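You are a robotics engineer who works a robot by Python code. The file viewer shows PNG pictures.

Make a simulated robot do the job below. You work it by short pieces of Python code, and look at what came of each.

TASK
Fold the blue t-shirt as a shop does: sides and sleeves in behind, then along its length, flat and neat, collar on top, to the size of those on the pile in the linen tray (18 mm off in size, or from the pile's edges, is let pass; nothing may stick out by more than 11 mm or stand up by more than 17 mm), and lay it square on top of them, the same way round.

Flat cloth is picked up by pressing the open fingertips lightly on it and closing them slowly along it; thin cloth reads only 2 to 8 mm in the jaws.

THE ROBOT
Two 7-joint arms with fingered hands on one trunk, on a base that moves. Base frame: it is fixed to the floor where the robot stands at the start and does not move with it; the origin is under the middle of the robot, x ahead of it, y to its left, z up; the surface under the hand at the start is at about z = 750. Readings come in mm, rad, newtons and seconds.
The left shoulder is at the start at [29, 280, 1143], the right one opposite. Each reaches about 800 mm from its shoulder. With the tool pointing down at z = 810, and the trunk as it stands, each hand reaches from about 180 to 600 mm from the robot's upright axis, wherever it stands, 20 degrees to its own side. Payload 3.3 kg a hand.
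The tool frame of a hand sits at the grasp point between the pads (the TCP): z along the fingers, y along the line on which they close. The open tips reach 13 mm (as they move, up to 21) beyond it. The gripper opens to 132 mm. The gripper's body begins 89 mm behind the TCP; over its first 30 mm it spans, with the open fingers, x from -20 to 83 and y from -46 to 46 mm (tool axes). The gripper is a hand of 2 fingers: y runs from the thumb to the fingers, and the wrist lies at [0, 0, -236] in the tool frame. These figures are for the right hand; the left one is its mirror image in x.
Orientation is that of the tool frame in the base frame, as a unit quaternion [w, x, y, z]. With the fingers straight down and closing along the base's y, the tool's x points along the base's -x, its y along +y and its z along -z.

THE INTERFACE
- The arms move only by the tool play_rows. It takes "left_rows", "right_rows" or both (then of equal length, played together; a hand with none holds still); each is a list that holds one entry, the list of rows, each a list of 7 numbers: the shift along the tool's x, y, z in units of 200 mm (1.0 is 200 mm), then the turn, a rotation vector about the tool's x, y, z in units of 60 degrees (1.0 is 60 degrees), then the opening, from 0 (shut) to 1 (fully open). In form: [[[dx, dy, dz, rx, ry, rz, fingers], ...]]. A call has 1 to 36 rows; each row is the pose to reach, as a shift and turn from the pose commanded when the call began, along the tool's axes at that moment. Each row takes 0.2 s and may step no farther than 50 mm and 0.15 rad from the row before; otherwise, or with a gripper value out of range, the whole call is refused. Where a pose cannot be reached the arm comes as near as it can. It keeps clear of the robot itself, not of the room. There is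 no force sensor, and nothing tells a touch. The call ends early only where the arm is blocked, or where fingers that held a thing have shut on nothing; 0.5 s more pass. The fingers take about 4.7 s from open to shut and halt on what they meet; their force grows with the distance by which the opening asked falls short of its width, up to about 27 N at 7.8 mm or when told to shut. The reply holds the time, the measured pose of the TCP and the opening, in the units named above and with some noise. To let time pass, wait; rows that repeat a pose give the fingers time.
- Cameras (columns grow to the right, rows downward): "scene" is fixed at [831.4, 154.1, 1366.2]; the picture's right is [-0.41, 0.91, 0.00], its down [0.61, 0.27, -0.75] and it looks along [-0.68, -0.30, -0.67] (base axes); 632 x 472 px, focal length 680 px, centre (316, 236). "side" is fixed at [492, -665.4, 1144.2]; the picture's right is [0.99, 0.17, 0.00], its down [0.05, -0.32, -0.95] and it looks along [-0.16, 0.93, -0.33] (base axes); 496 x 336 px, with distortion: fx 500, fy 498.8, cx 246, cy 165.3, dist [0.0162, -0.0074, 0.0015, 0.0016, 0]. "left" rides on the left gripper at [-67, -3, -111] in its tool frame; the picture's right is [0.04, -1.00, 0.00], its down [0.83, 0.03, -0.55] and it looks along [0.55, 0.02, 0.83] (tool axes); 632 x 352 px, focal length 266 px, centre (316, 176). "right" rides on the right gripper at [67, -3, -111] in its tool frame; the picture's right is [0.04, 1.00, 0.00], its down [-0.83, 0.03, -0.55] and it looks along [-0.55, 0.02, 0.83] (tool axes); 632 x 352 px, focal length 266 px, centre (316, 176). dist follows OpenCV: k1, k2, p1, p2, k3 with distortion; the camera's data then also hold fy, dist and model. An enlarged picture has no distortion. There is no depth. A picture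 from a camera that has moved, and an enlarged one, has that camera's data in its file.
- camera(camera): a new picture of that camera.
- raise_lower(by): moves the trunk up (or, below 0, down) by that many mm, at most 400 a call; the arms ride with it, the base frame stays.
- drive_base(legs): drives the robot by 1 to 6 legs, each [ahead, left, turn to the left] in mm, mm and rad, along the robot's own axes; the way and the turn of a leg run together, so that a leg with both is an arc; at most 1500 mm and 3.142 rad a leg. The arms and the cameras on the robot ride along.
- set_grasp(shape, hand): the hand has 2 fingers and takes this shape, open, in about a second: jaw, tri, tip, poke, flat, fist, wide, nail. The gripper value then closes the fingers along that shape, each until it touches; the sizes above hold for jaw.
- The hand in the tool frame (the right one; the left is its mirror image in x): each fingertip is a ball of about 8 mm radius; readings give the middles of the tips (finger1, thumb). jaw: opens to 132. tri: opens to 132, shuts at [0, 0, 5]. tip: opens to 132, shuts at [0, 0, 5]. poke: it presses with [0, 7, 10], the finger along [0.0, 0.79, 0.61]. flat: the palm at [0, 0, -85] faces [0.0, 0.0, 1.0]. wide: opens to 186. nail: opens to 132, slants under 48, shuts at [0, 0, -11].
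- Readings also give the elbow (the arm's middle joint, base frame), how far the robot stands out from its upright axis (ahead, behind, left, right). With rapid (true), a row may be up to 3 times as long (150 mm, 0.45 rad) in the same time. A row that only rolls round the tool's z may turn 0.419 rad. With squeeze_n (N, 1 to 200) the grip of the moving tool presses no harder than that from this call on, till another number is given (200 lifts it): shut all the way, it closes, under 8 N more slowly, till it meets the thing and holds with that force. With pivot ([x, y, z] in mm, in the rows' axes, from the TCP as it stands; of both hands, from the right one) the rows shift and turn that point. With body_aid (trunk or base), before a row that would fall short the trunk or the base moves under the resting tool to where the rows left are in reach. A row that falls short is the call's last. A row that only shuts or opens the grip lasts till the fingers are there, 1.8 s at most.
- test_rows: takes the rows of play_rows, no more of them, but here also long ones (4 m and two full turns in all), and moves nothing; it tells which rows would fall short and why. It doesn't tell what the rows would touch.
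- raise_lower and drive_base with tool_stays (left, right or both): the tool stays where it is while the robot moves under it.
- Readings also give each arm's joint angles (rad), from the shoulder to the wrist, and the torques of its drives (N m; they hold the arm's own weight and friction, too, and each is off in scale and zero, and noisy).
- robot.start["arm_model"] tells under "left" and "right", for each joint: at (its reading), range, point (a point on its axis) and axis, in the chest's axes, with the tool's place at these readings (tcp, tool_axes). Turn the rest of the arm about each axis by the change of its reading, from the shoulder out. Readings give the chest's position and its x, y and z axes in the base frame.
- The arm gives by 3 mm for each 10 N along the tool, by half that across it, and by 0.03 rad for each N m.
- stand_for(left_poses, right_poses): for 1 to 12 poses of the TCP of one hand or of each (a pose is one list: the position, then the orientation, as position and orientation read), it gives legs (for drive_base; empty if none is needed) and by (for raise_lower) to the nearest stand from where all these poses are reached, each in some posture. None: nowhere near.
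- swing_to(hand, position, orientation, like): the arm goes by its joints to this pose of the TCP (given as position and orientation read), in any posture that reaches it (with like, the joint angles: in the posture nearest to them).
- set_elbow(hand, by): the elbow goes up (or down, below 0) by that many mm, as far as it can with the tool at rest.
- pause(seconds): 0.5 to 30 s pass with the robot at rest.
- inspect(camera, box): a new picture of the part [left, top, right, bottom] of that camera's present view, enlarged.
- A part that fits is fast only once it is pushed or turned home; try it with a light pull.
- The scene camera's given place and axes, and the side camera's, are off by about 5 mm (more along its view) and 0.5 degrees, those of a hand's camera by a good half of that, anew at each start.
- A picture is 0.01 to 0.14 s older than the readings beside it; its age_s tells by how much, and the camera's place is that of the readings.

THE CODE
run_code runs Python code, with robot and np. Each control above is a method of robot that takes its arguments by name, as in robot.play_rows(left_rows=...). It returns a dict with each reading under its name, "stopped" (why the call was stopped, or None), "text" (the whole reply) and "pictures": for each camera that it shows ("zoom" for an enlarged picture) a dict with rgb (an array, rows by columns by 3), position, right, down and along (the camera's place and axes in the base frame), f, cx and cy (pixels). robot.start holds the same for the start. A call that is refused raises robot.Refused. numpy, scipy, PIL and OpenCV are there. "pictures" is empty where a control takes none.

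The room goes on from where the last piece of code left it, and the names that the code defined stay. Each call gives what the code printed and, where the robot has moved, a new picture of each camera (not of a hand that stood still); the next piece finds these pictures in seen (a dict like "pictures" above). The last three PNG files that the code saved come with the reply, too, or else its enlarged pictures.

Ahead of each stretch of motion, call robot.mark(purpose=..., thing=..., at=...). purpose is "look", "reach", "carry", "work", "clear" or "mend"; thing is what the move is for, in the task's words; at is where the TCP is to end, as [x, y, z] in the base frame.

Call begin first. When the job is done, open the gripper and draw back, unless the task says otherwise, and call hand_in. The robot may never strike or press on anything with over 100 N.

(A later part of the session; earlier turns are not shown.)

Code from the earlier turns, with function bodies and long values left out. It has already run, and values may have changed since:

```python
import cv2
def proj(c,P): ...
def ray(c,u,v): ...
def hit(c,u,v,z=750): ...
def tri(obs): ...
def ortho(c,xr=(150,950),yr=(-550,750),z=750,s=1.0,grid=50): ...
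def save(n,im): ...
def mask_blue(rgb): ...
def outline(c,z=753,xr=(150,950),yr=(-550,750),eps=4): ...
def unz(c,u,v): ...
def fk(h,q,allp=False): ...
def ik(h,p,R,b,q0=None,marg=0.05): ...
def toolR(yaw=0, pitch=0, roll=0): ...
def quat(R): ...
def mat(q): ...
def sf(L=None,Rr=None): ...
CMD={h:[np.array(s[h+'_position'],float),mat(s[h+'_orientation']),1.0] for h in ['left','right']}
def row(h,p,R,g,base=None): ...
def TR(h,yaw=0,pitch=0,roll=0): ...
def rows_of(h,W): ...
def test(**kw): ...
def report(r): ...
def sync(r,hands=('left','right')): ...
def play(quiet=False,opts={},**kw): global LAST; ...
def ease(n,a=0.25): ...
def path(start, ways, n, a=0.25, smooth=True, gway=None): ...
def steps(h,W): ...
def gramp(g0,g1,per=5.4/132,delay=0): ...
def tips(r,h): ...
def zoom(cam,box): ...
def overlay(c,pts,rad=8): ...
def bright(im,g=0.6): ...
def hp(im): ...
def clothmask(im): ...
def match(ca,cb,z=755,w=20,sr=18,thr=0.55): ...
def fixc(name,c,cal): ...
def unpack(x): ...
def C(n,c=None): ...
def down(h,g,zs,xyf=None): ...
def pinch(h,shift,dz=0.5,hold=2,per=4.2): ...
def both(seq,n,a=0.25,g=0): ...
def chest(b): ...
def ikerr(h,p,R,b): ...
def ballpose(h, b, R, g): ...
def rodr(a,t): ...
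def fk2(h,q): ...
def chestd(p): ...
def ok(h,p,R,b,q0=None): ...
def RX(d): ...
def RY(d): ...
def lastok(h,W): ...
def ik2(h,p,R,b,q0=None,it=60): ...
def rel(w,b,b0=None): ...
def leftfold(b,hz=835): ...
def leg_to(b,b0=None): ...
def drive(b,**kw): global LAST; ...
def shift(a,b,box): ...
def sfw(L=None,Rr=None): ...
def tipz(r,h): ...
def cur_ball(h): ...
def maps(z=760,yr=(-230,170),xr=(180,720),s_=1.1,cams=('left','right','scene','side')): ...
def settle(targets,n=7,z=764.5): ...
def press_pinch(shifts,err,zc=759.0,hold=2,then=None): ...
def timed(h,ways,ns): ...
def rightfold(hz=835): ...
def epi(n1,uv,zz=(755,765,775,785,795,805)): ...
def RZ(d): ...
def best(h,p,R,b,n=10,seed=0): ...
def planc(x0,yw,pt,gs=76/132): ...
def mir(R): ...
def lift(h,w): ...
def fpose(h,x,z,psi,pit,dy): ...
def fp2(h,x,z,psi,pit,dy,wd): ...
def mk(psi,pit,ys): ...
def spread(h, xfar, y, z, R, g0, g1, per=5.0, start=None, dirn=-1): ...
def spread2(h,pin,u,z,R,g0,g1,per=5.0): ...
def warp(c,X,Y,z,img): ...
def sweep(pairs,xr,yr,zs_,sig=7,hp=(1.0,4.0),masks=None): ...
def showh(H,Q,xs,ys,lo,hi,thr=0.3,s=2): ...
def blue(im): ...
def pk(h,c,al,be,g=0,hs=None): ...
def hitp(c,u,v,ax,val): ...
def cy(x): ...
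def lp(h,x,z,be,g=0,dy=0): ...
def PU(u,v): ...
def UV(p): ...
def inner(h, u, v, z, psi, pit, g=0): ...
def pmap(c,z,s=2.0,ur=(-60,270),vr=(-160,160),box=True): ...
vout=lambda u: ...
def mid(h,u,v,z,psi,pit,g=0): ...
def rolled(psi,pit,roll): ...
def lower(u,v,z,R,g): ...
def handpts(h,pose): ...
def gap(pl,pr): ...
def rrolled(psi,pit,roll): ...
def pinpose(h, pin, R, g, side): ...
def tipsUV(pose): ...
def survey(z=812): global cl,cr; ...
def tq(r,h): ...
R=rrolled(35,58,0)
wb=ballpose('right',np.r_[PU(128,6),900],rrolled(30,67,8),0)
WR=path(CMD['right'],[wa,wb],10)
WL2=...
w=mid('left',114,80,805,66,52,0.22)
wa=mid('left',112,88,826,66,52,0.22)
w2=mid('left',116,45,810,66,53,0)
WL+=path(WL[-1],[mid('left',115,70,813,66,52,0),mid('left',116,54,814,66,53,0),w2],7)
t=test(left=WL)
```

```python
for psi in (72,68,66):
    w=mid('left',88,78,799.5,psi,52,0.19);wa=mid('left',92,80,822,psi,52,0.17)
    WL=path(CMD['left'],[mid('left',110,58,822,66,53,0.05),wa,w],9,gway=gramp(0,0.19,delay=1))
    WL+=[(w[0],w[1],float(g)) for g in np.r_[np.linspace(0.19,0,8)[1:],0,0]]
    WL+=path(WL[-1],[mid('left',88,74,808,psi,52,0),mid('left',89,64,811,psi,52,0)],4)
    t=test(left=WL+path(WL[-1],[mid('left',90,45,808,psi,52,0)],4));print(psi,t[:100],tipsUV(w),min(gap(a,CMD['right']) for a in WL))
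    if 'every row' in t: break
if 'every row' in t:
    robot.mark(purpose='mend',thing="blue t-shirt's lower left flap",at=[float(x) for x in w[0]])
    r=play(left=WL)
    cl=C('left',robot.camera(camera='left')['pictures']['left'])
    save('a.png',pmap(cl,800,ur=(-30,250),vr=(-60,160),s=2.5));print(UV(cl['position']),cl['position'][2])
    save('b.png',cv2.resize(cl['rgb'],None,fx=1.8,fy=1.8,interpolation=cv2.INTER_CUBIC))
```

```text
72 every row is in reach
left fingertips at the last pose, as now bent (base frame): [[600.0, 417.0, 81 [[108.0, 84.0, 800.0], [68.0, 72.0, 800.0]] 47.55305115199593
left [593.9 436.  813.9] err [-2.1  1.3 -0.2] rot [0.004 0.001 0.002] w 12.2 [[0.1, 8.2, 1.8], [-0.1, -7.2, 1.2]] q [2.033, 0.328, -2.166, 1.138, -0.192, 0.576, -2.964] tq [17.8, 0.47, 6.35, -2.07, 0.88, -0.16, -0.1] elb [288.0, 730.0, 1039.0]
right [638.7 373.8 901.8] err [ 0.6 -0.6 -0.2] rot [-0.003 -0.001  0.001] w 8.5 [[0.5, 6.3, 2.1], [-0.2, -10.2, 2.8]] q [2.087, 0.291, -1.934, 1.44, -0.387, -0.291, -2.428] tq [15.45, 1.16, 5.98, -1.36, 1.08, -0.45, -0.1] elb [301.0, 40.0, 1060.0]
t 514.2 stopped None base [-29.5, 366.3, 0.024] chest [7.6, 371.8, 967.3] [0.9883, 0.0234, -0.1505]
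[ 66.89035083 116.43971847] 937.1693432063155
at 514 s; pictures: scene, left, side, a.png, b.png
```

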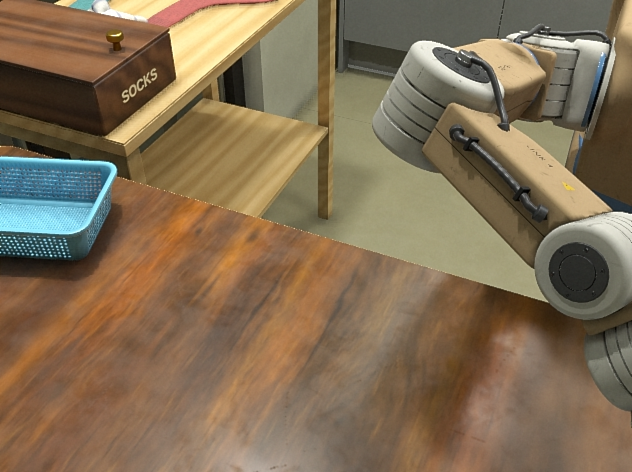

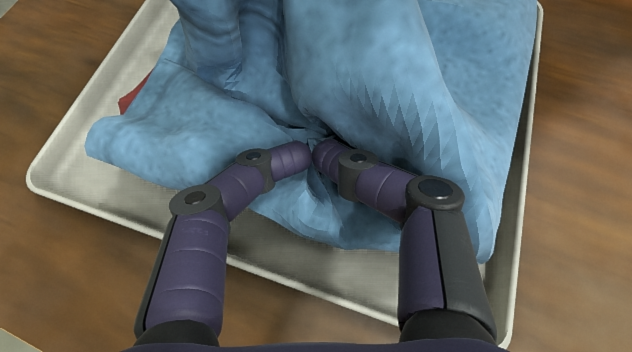

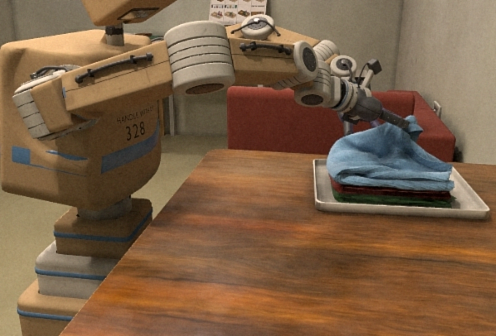

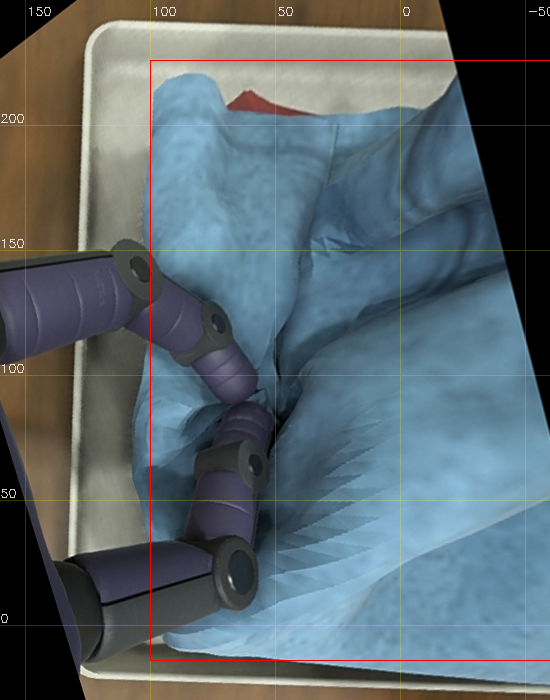

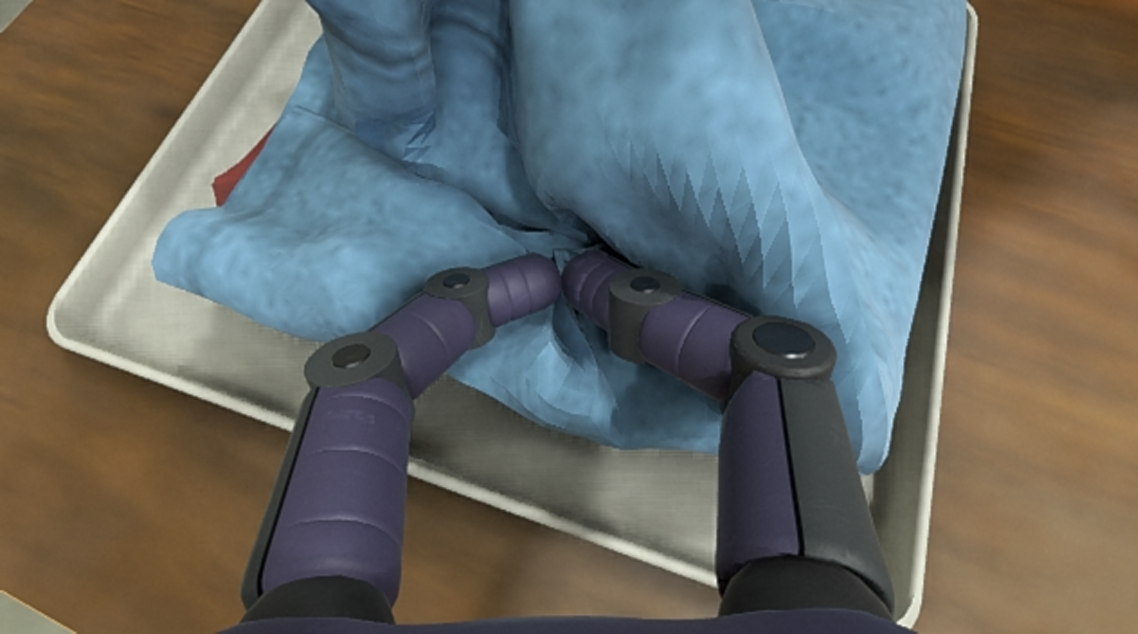

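```python
WL=path(CMD['left'],[mid('left',91,50,811,72,53,0),mid('left',93,38,808,72,54,0)],6)
t=test(left=WL);print(t[:100],min(gap(a,CMD['right']) for a in WL))
if 'every row' in t:
    r=play(left=WL)
    cl=C('left',robot.camera(camera='left')['pictures']['left'])
    save('a.png',pmap(cl,802,ur=(-30,250),vr=(-60,160),s=2.5));print(UV(cl['position']),cl['position'][2])
    save('b.png',cv2.resize(cl['rgb'],None,fx=1.8,fy=1.8,interpolation=cv2.INTER_CUBIC))
```

```text
every row is in reach
left fingertips at the last pose, as now bent (base frame): [[608.0, 411.0, 81 40.93838561720963
left [599.7 410.3 811.6] err [-2.7  1.   0.7] rot [ 0.002  0.005 -0.   ] w 12.2 [[0.1, 8.2, 1.8], [-0.1, -7.2, 1.2]] q [1.99, 0.274, -2.138, 1.086, -0.164, 0.553, -2.95] tq [17.37, -0.96, 6.44, -2.25, 0.82, -0.03, -0.14] elb [294.0, 715.0, 1028.0]
right [638.6 373.9 901.6] err [ 0.5 -0.5 -0.4] rot [-0.003 -0.001  0.001] w 8.5 [[0.5, 6.3, 2.1], [-0.2, -10.2, 2.8]] q [2.086, 0.291, -1.934, 1.438, -0.386, -0.291, -2.428] tq [15.12, 0.83, 5.88, -1.34, 1.07, -0.4, -0.1] elb [301.0, 40.0, 1060.0]
t 516.4 stopped None base [-29.5, 366.3, 0.024] chest [7.4, 371.8, 967.4] [0.9884, 0.0234, -0.1503]
[69.10948616 94.50754053] 932.8816307921238
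at 517 s; pictures: scene, left, side, a.png, b.png
```

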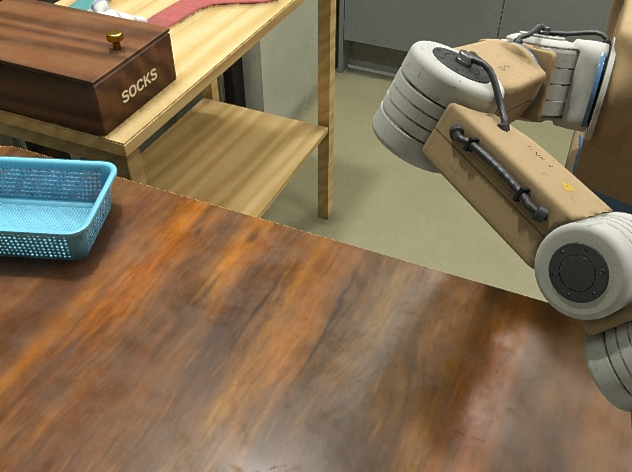

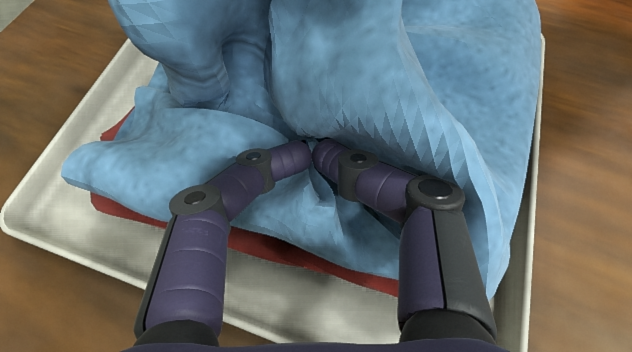

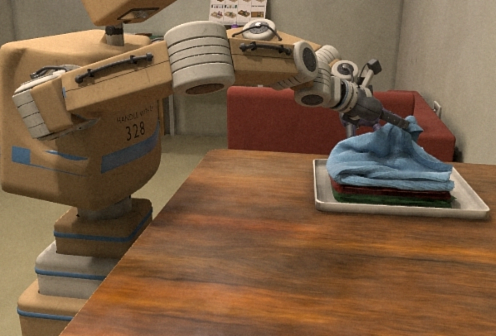

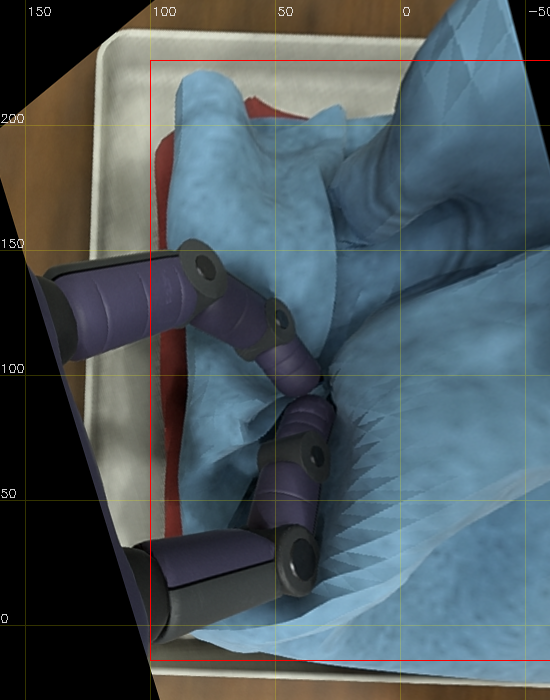

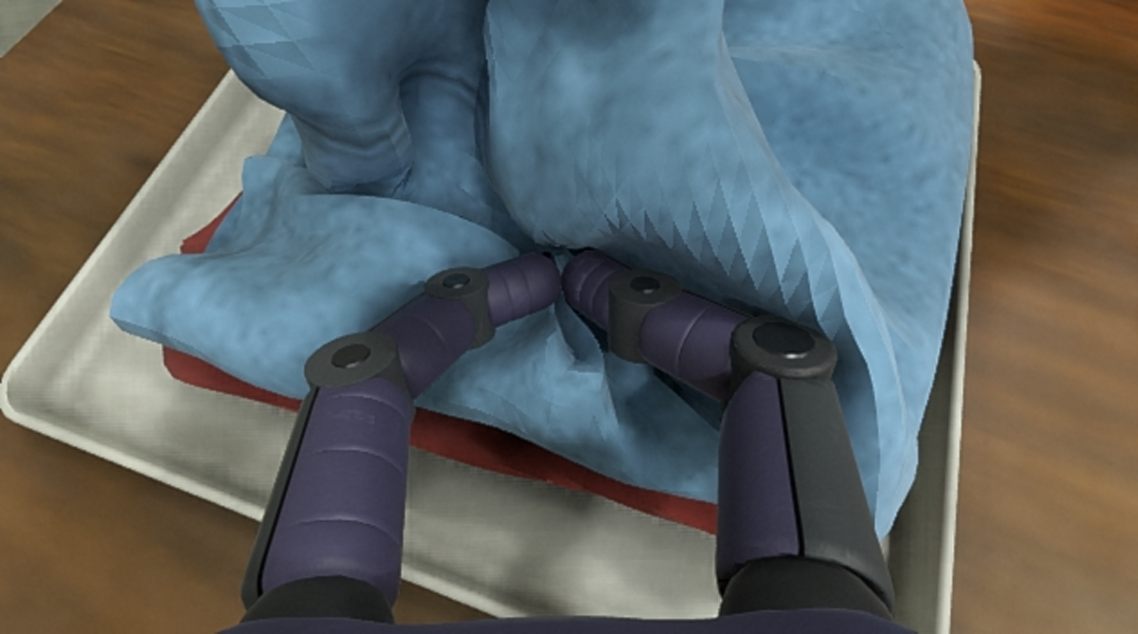

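```python
p,R,g=CMD['left']
WL=[(p+np.array([0,0,1.0*i]),R,0.04*(i+1)) for i in range(3)]
for psi in (62,57,52):
    W=WL+path(WL[-1],[mid('left',100,50,828,70,54,0.12),mid('left',150,62,830,psi,55,0),mid('left',166,42,815,psi,56,0),mid('left',166,4,810,psi,57,0)],14,gway=gramp(0.12,0,delay=3))
    W+=path(W[-1],[mid('left',170,30,820,psi,56,0),mid('left',188,72,828,psi-5,55,0)],6)
    W+=path(W[-1],[mid('left',190,74,803,psi-5,55,0)],3)
    W+=path(W[-1],[mid('left',180,74,824,psi,55,0),mid('left',150,73,824,psi,55,0),mid('left',146,73,802,psi,55,0)],6)
    t=test(left=W);print(psi,len(W),t[:130],min(gap(a,CMD['right']) for a in W))
    if 'every row' in t: break
if 'every row' in t:
    robot.mark(purpose='mend',thing="blue t-shirt's left flaps",at=[float(x) for x in W[-1][0]])
    r=play(left=W,quiet=True)
    W=path(W[-1],[mid('left',138,73,825,psi,54,0),mid('left',106,72,825,64,53,0),mid('left',102,72,803,64,53,0)],6)
    W+=path(W[-1],[mid('left',96,73,826,66,53,0),mid('left',68,75,826,70,52,0),mid('left',64,76,805,70,52,0)],6)
    W+=path(W[-1],[mid('left',68,82,828,70,52,0),mid('left',108,140,850,66,52,0)],7)
    t=test(left=W);print(t[:100])
    if 'every row' in t: r=play(left=W)
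    cl=C('left',robot.camera(camera='left')['pictures']['left'])
    save('a.png',pmap(cl,800,ur=(-30,250),vr=(-60,160),s=2.5));print(UV(cl['position']),cl['position'][2])
    z=zoom('left',(180,0,560,270)); a=cv2.resize(z['rgb'],None,fx=1.8,fy=1.8,interpolation=cv2.INTER_CUBIC);save('b.png',np.clip((a/255.)**0.75*255,0,255).astype(np.uint8))
```

```text
62 32 every row is in reach
left fingertips at the last pose, as now bent (base frame): [[657.0, 452.0, 804.0], [643.0, 444.0, 804.0]] 21.013028420114836
every row is in reach
left fingertips at the last pose, as now bent (base frame): [[613.0, 511.0, 84
left [605.6 511.8 853.4] err [-1.8 -0.2  0.3] rot [-0.002  0.002 -0.002] w 0.0 [[-0.1, 6.0, 4.2], [-0.6, -6.3, 3.9]] q [2.162, 0.457, -2.288, 1.185, -0.131, 0.632, -2.88] tq [16.97, -1.13, 6.68, -2.77, 0.88, -0.13, -0.14] elb [264.0, 767.0, 1067.0]
right [638.7 374.1 901.5] err [ 0.6 -0.3 -0.5] rot [-0.003 -0.001  0.001] w 8.5 [[0.5, 6.3, 2.1], [-0.2, -10.2, 2.8]] q [2.079, 0.293, -1.927, 1.438, -0.387, -0.293, -2.435] tq [15.41, 0.84, 5.94, -1.28, 1.06, -0.43, -0.09] elb [301.0, 40.0, 1059.0]
t 531.4 stopped None base [-29.5, 366.3, 0.024] chest [7.3, 372.0, 968.7] [0.9885, 0.0234, -0.1494]
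[ 80.89356799 189.15362406] 976.3426765194431
at 532 s; pictures: scene, left, side, a.png, b.png
```

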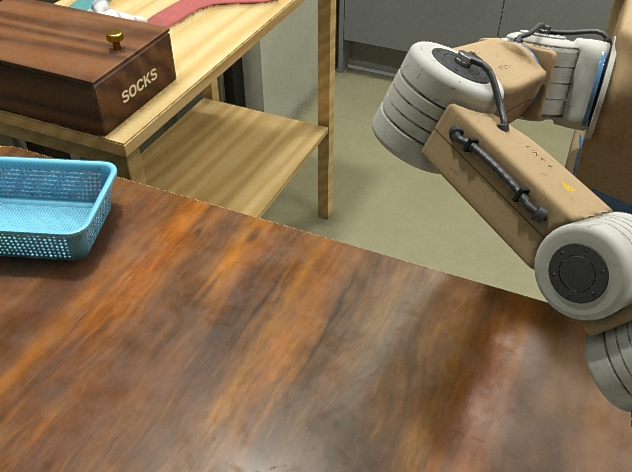

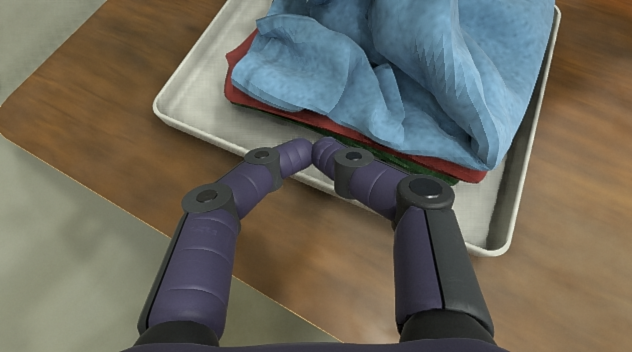

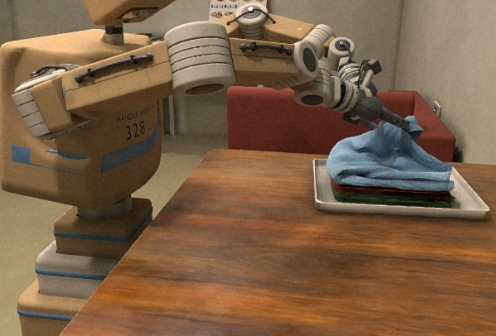

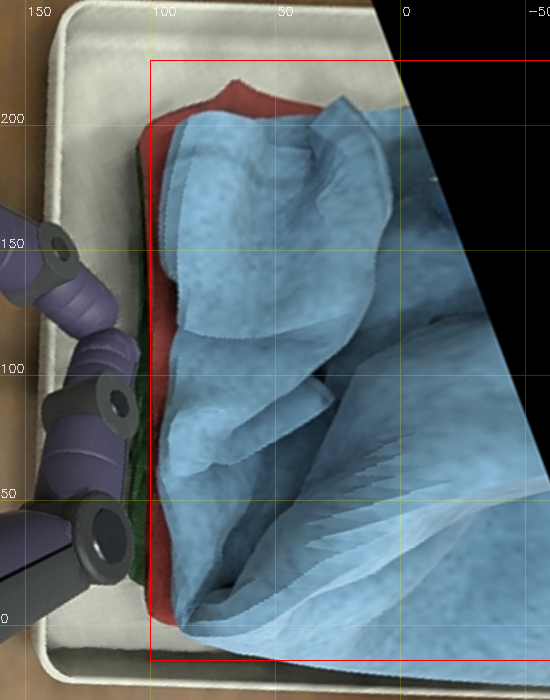

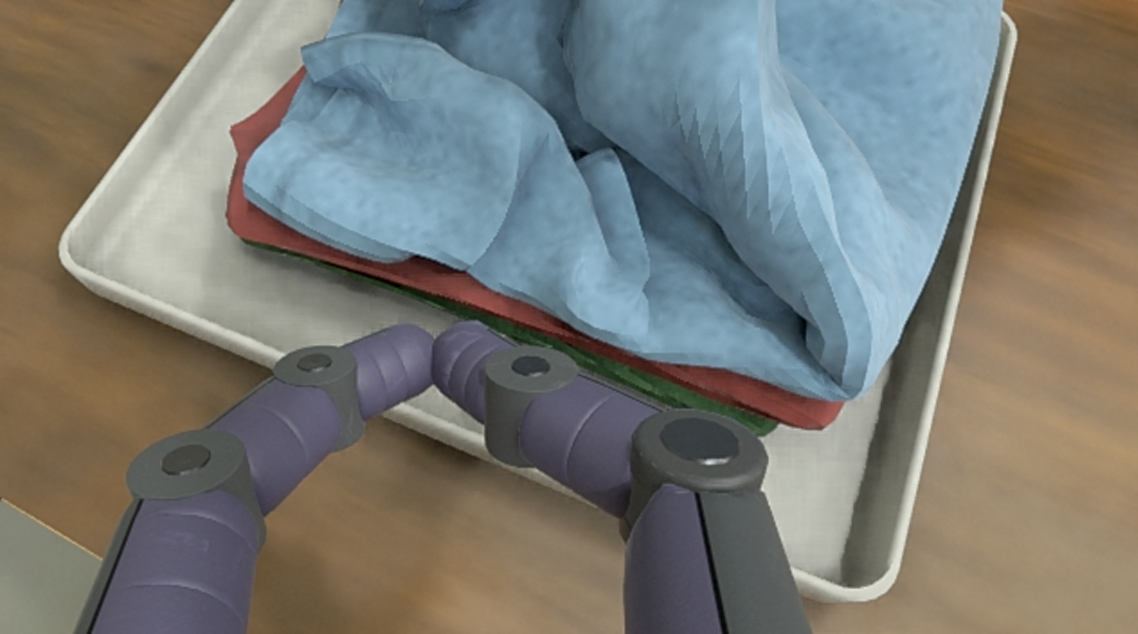

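```python
wa=ballpose('right',np.r_[PU(152,34),876],rrolled(32,64,4),0)
wb=ballpose('right',np.r_[PU(175,67),843],rrolled(34,60,-3),0)
wc=ballpose('right',np.r_[PU(183,76),817],rrolled(35,58,-6),0)
n=13
WR=path(CMD['right'],[wa,wb,wc],n)
wl=mid('left',135,165,855,58,52,0)
WL=path(CMD['left'],[wl],6);WL+=[WL[-1]]*(n-6)
t=test(left=WL,right=WR);print(t[:100],min(gap(a,b) for a,b in zip(WL,WR)))
if 'every row' in t:
    robot.mark(purpose='mend',thing="blue t-shirt's left shoulder",at=[float(x) for x in wc[0]])
    r=play(left=WL,right=WR)
    cl=C('left',robot.camera(camera='left')['pictures']['left']);cr=C('right',robot.camera(camera='right')['pictures']['right'])
    save('a.png',np.hstack([pmap(cl,810,ur=(-30,270),vr=(-120,200)),pmap(cr,810,ur=(-30,270),vr=(-120,200))]))
    z=zoom('left',(200,0,620,290)); a=cv2.resize(z['rgb'],None,fx=1.8,fy=1.8,interpolation=cv2.INTER_CUBIC);save('b.png',np.clip((a/255.)**0.8*255,0,255).astype(np.uint8))
    z=zoom('side',(305,100,496,230)); save('c.png',cv2.resize(z['rgb'],None,fx=2,fy=2,interpolation=cv2.INTER_CUBIC))
```

```text
every row is in reach
left fingertips at the last pose, as now bent (base frame): [[637.0, 541.0, 85 56.194586626915054
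left [629.3 539.3 858.5] err [-2.2  0.2  0.4] rot [-0.004  0.001 -0.004] w 0.7 [[-0.1, 6.0, 4.2], [0.6, -6.5, 2.8]] q [2.171, 0.469, -2.292, 1.159, -0.171, 0.565, -2.826] tq [17.64, -0.32, 6.05, -3.02, 0.88, -0.16, -0.09] elb [262.0, 771.0, 1069.0]
right [687.2 448.5 818.9] err [ 0.4 -0.6 -0.7] rot [ 0.002 -0.003 -0.003] w 8.5 [[0.5, 6.3, 2.1], [-0.2, -10.2, 2.8]] q [1.871, -0.185, -2.108, 0.592, -0.33, 0.194, -2.716] tq [16.46, 0.89, 2.91, -2.27, 0.78, -0.21, -0.11] elb [307.0, 176.0, 996.0]
t 535.7 stopped None base [-29.5, 366.3, 0.024] chest [7.4, 372.7, 968.7] [0.9885, 0.0233, -0.1495]
at 536 s; pictures: scene, right, left, side, a.png, b.png, c.png
```

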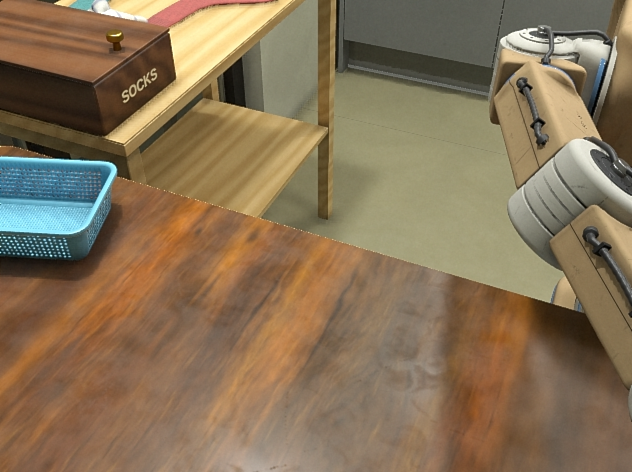

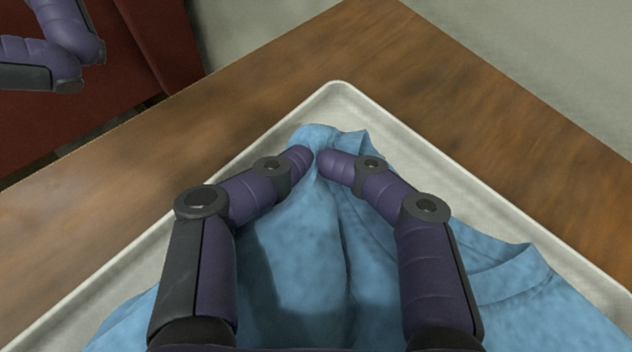

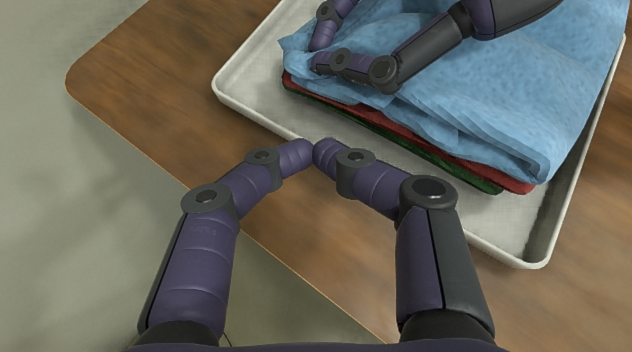

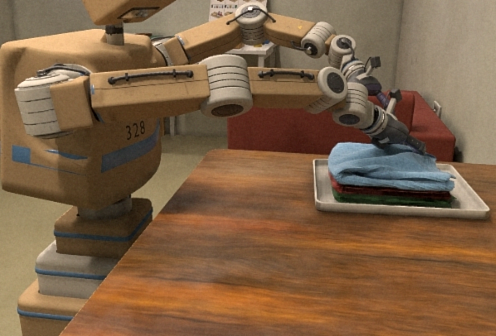

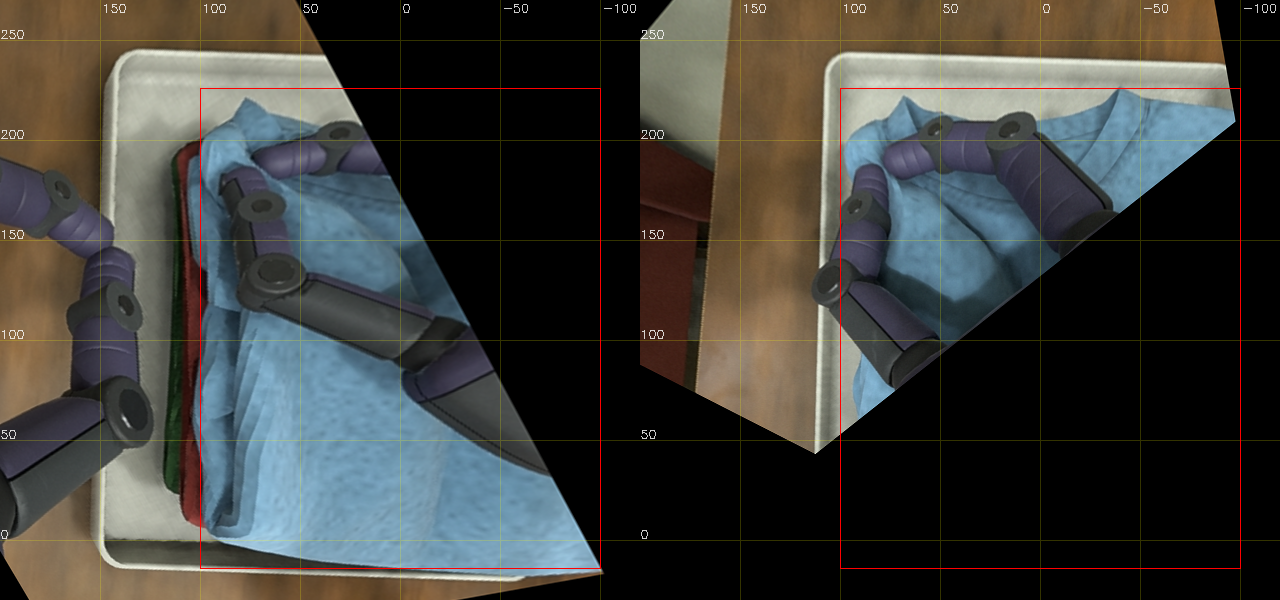

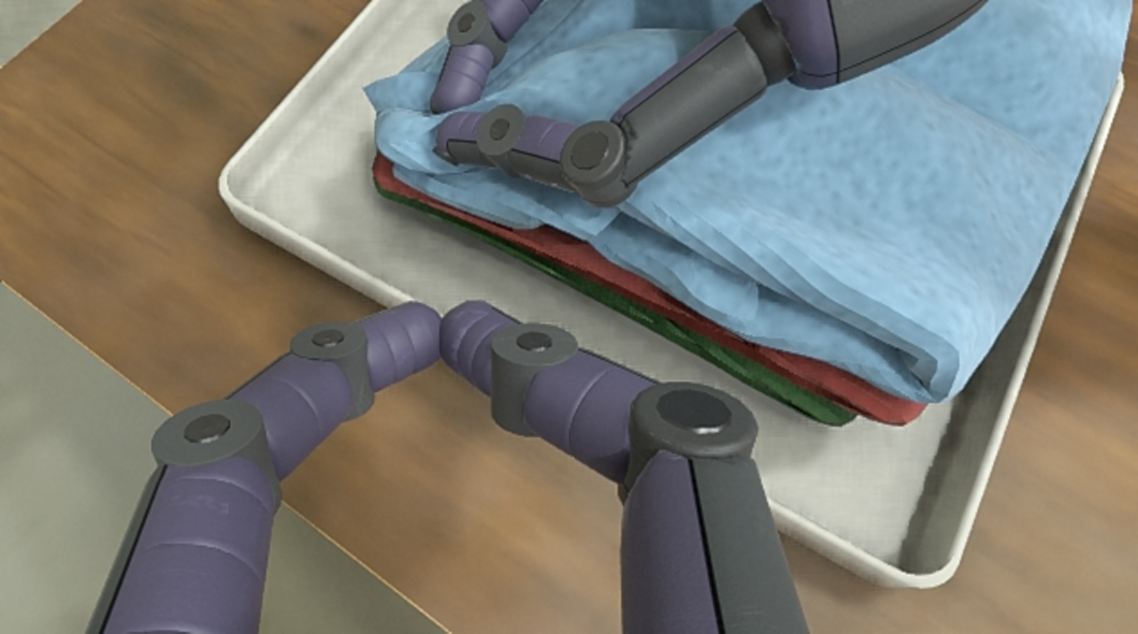

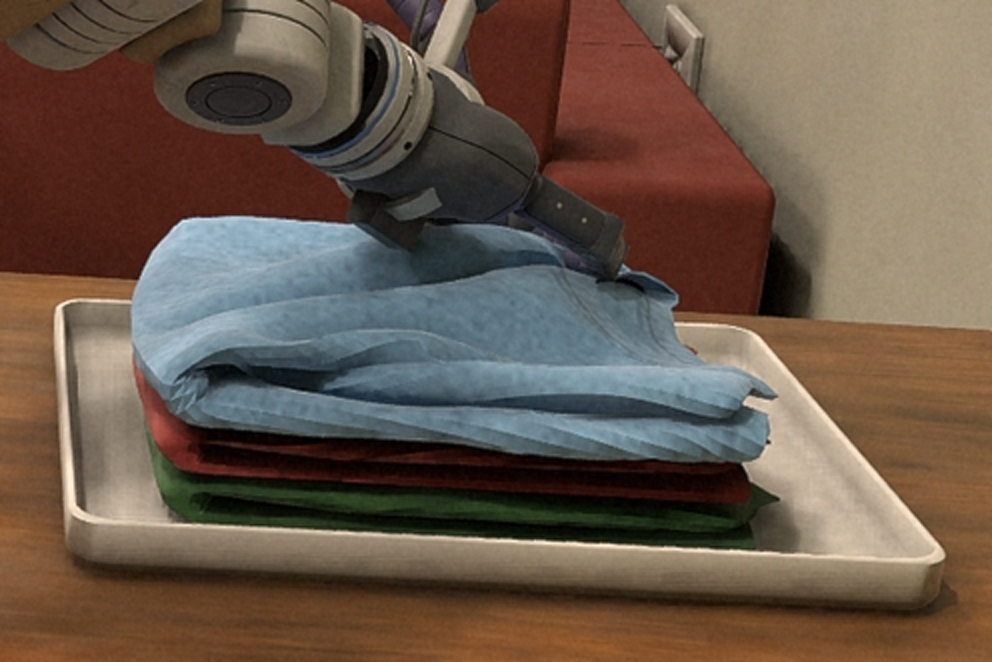

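```python
p,R,g=CMD['right']
WR=[(p+np.array([0,-1.0*i,0.5*i]),R,0.04*(i+1)) for i in range(3)]
wr=mid('right',150,-165,858,52,54,0.2)
WR+=path(WR[-1],[ballpose('right',np.r_[PU(178,66),852],rrolled(35,59,-3),0.14),mid('right',160,-60,872,42,57,0.2),wr],14)
n=len(WR)
wl=mid('left',168,-55,866,32,58,0.2)
WL=[tuple(CMD['left'])]*6+path(CMD['left'],[mid('left',150,60,876,42,56,0.1),wl],n-6,gway=gramp(0,0.2))
t=test(left=WL,right=WR);print(t[:200],min(gap(a,b) for a,b in zip(WL,WR)))
if 'every row' in t:
    robot.mark(purpose='mend',thing="blue t-shirt's right shoulder",at=[float(x) for x in wl[0]])
    r=play(left=WL,right=WR)
    HH=survey();print(UV(cl['position']),UV(cr['position']))
```

```text
every row is in reach
left fingertips at the last pose, as now bent (base frame): [[688.0, 326.0, 866.0], [681.0, 315.0, 867.0]]
right fingertips at the last pose, as now bent (base frame): [[684.0, 2 53.19506143708831
left [681.6 323.1 868.4] err [-2.   1.1 -0.2] rot [ 0.002  0.001 -0.005] w 26.5 [[0.7, 20.6, 5.4], [0.5, -21.2, 5.5]] q [2.033, -0.243, -2.11, 0.696, -0.522, 0.058, -2.377] tq [17.83, 2.13, 4.18, -3.96, 0.71, -0.35, -0.12] elb [285.0, 565.0, 1039.0]
right [677.9 205.1 861.2] err [ 0.2 -0.3  0.3] rot [0.005 0.003 0.002] w 26.2 [[0.3, 21.6, 5.1], [-0.3, -21.9, 5.5]] q [2.0, 0.37, -2.187, 0.691, -0.22, 0.859, -2.978] tq [16.63, -0.85, 3.79, -1.87, 0.98, -0.06, -0.05] elb [304.0, 14.0, 1029.0]
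t 540.8 stopped None base [-29.5, 366.3, 0.024] chest [7.6, 370.2, 968.2] [0.9884, 0.0236, -0.1499]
[106.95201839 -21.29736799] [ 112.9270444  -209.58989515]
at 541 s; pictures: scene, right, left, side, a.png, b.png, c.png
```

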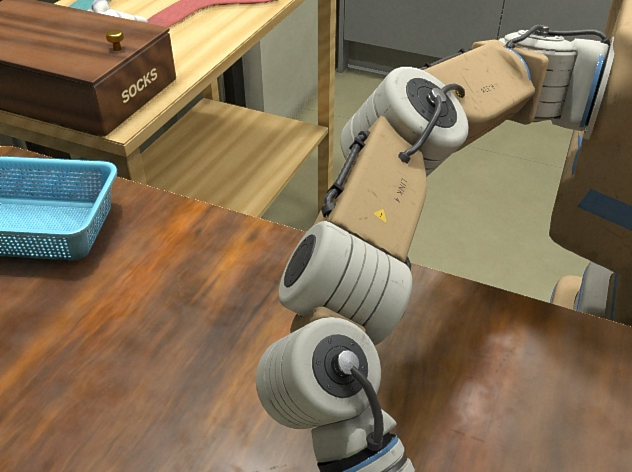

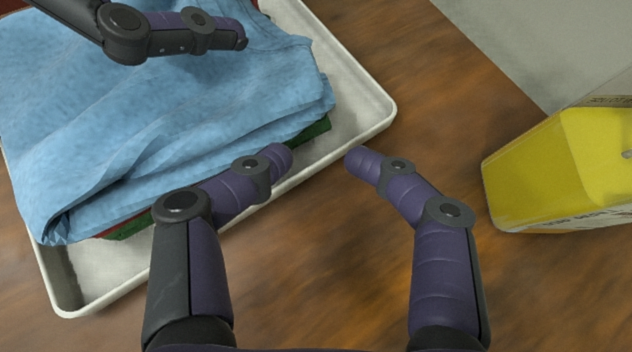

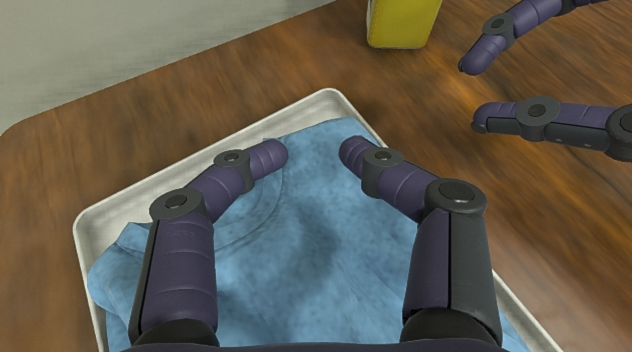

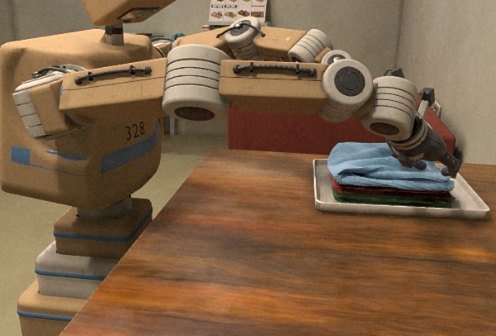

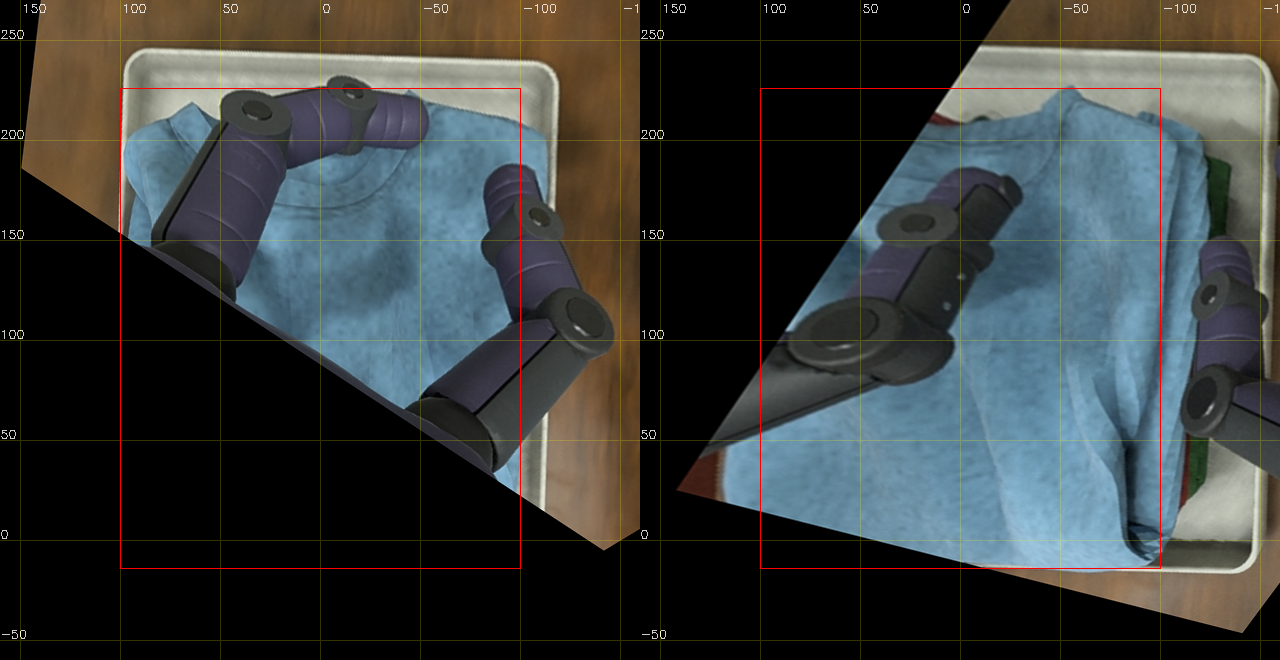

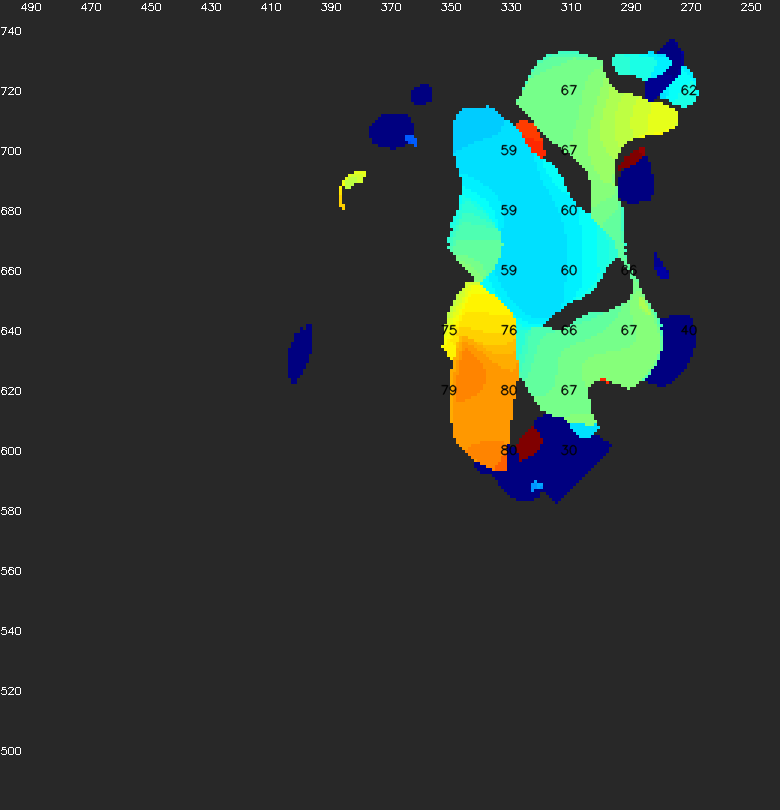

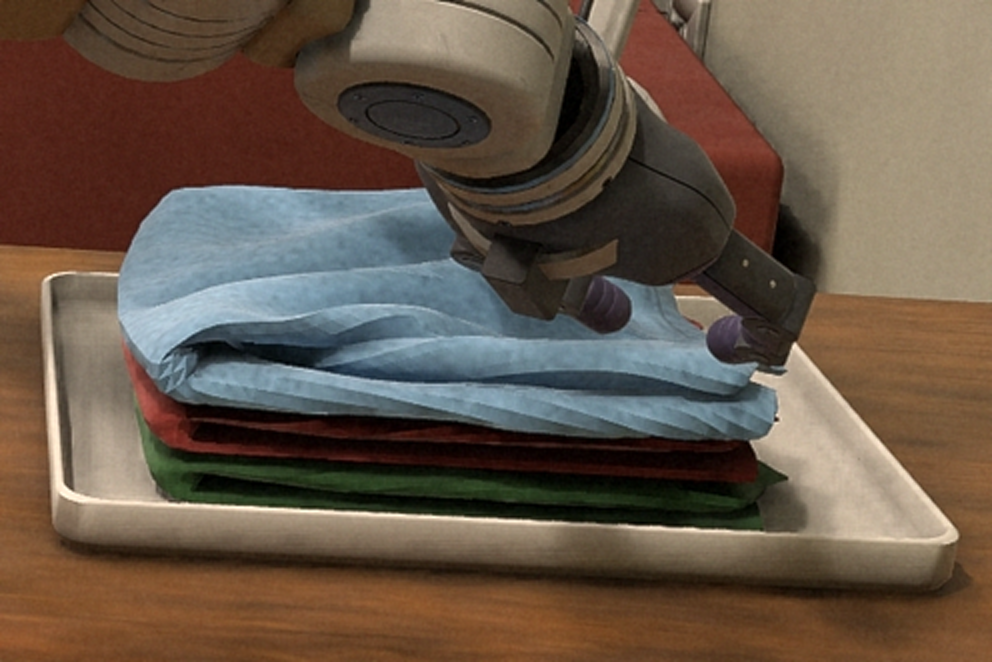

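```python
w=mid('left',184,-81,810.5,33,58,0.2);wa=mid('left',181,-78,838,33,58,0.2)
WL=path(CMD['left'],[wa,w],7)
WL+=[(w[0],w[1],float(g)) for g in np.r_[np.linspace(0.2,0,8)[1:],0,0]]
WL+=path(WL[-1],[mid('left',181,-75,838,33,60,0)],4)
t=test(left=WL);print(t[:200],tipsUV(w),min(gap(a,CMD['right']) for a in WL))
if 'every row' in t:
    robot.mark(purpose='mend',thing="blue t-shirt's right shoulder",at=[float(x) for x in w[0]])
    r=play(left=WL)
    z=zoom('right',(100,0,400,220)); save('a.png',cv2.resize(z['rgb'],None,fx=1.8,fy=1.8,interpolation=cv2.INTER_CUBIC))
```

```text
left hand would fall short: row 2, 3, 4, 5, 6, 7, 8, 9, 10, 11, 12, 13, 14, 15, 16, 17, 18, 19, 20 (row 2: the arm would meet the robot's body; short by 12.0 mm and 0.0 rad; no clear posture reaches t [[196.0, -63.0, 810.0], [172.0, -99.0, 810.0]] 32.258096420925526
at 541 s; pictures: scene, side
```

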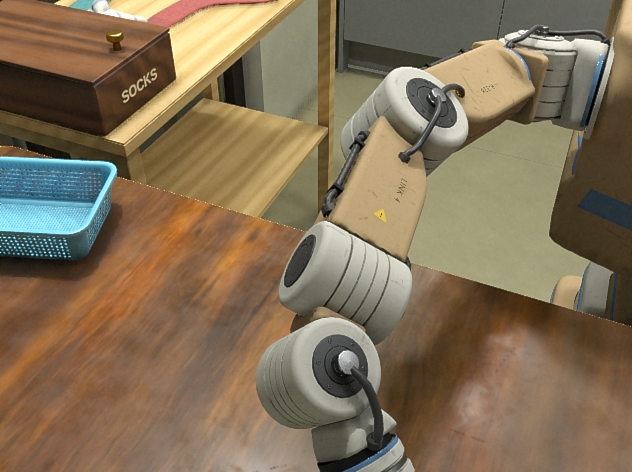

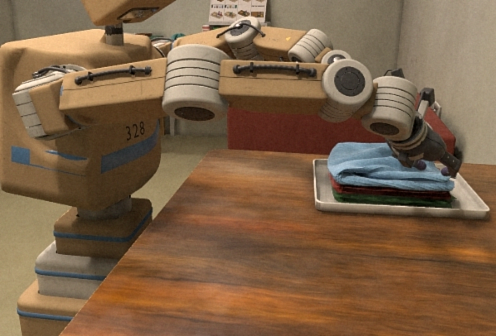

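```python
for psi in (34,40,46):
  for pit in (58,62,66):
    w=mid('left',182,-81,810.5,psi,pit,0.2);wa=mid('left',178,-78,838,psi,pit,0.2)
    WL=path(CMD['left'],[wa,w],7);WL+=path(w,[mid('left',186,-88,816,psi,pit,0),mid('left',128,-6,900,30,67,0)],10)
    print(psi,pit,test(left=WL)[:260].replace('\n',' '))
```

```text
34 58 left hand would fall short: row 2, 3, 4, 5, 6, 7, 8, 9, 10, 11, 12 (row 2: the arm would meet the robot's body; short by 12.0 mm and 0.017 rad; another posture of the arm reaches the last pose; with body_aid the robot looks for a place from which the rows are 
34 62 left hand would fall short: row 3, 4, 5, 6, 7, 8, 9, 10, 11 (row 3: the arm would meet the robot's body; short by 6.0 mm and 0.017 rad; another posture of the arm reaches the last pose; with body_aid the robot looks for a place from which the rows are in reach
34 66 left hand would fall short: row 8, 9, 10, 11 (row 8: the arm would meet the robot's body; short by 5.0 mm and 0.0 rad; another posture of the arm reaches the last pose; with body_aid the robot looks for a place from which the rows are in reach) left fingertips
40 58 left hand would fall short: row 2, 3, 4, 5, 6, 7, 8, 9, 10, 11, 12 (row 2: the arm would meet the robot's body; short by 6.0 mm and 0.017 rad; another posture of the arm reaches the last pose; with body_aid the robot looks for a place from which the rows are i
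40 62 left hand would fall short: row 5, 6, 7, 8, 9, 10, 11 (row 5: the arm would meet the robot's body; short by 7.0 mm and 0.0 rad; another posture of the arm reaches the last pose; with body_aid the robot looks for a place from which the rows are in reach) left f
40 66 left hand would fall short: row 9, 10 (row 9: the arm would meet the robot's body; short by 8.0 mm and 0.0 rad; another posture of the arm reaches the last pose; with body_aid the robot looks for a place from which the rows are in reach) left fingertips at the
46 58 left hand would fall short: row 3, 4, 5, 6, 7, 8, 9, 10, 11, 12 (row 3: the arm would meet the robot's body; short by 8.0 mm and 0.052 rad; another posture of the arm reaches the last pose; with body_aid the robot looks for a place from which the rows are in r
46 62 left hand would fall short: row 5, 6, 7, 8, 9, 10, 11 (row 5: the arm would meet the robot's body; short by 3.0 mm and 0.017 rad; another posture of the arm reaches the last pose; with body_aid the robot looks for a place from which the rows are in reach) left
46 66 left hand would fall short: row 9, 10 (row 9: the arm is stretched; short by 10.0 mm and 0.017 rad; another posture of the arm reaches the last pose; with body_aid the robot looks for a place from which the rows are in reach) left fingertips at the last pose,
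at 541 s; pictures: scene, side
```

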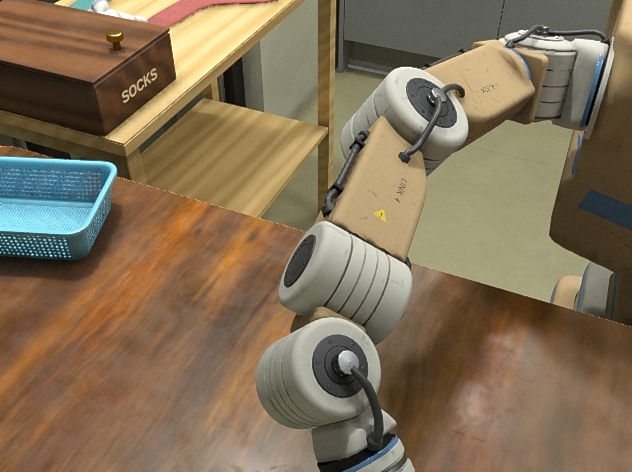

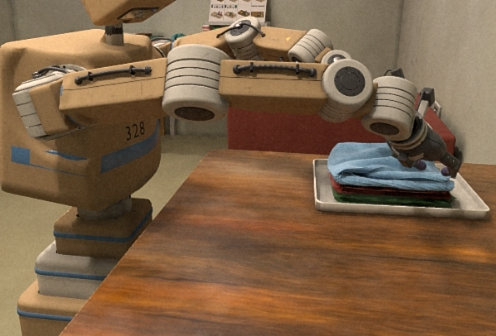

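```python
w=mid('left',184,-81,810.5,33,58,0.2);wa=mid('left',181,-78,838,33,58,0.2)
robot.mark(purpose='mend',thing="blue t-shirt's right shoulder",at=[float(x) for x in w[0]])
r=drive((-27,321,0.024),tool_stays='both')
WL=path(CMD['left'],[wa,w],7)
WL+=[(w[0],w[1],float(g)) for g in np.r_[np.linspace(0.2,0,8)[1:],0,0]]
WL+=path(WL[-1],[mid('left',181,-75,838,33,60,0)],4)
t=test(left=WL);print(t[:200],tipsUV(w),min(gap(a,CMD['right']) for a in WL))
cl=C('left',robot.camera(camera='left')['pictures']['left']);cr=C('right',robot.camera(camera='right')['pictures']['right'])
save('a.png',np.hstack([pmap(cl,770),pmap(cr,770)]))
```

```text
left [680.8 325.2 868.3] err [0. 0. 0.] rot [0. 0. 0.] w 26.5 [[0.7, 20.6, 5.4], [0.5, -21.2, 5.5]] q [2.086, -0.058, -2.094, 0.956, -0.501, -0.035, -2.374] tq [17.53, 1.22, 5.06, -3.64, 0.71, -0.33, -0.16] elb [293.0, 572.0, 1058.0]
right [677.7 207.2 860.5] err [0. 0. 0.] rot [0. 0. 0.] w 26.2 [[0.3, 21.6, 5.1], [-0.3, -21.9, 5.5]] q [2.007, 0.311, -2.164, 0.747, -0.234, 0.763, -2.932] tq [16.85, 0.69, 4.06, -2.16, 0.99, -0.07, -0.13] elb [309.0, -13.0, 1033.0]
t 542.4 stopped None base [-25.4, 324.5, 0.023] chest [9.7, 326.3, 968.2] [0.9884, 0.0237, -0.1501]
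every row is in reach
left fingertips at the last pose, as now bent (base frame): [[712.0, 318.0, 838.0], [693.0, 281.0, 838.0]] [[196.0, -63.0, 810.0], [172.0, -99.0, 810.0]] 30.441576086956125
at 542 s; pictures: scene, side, a.png
```

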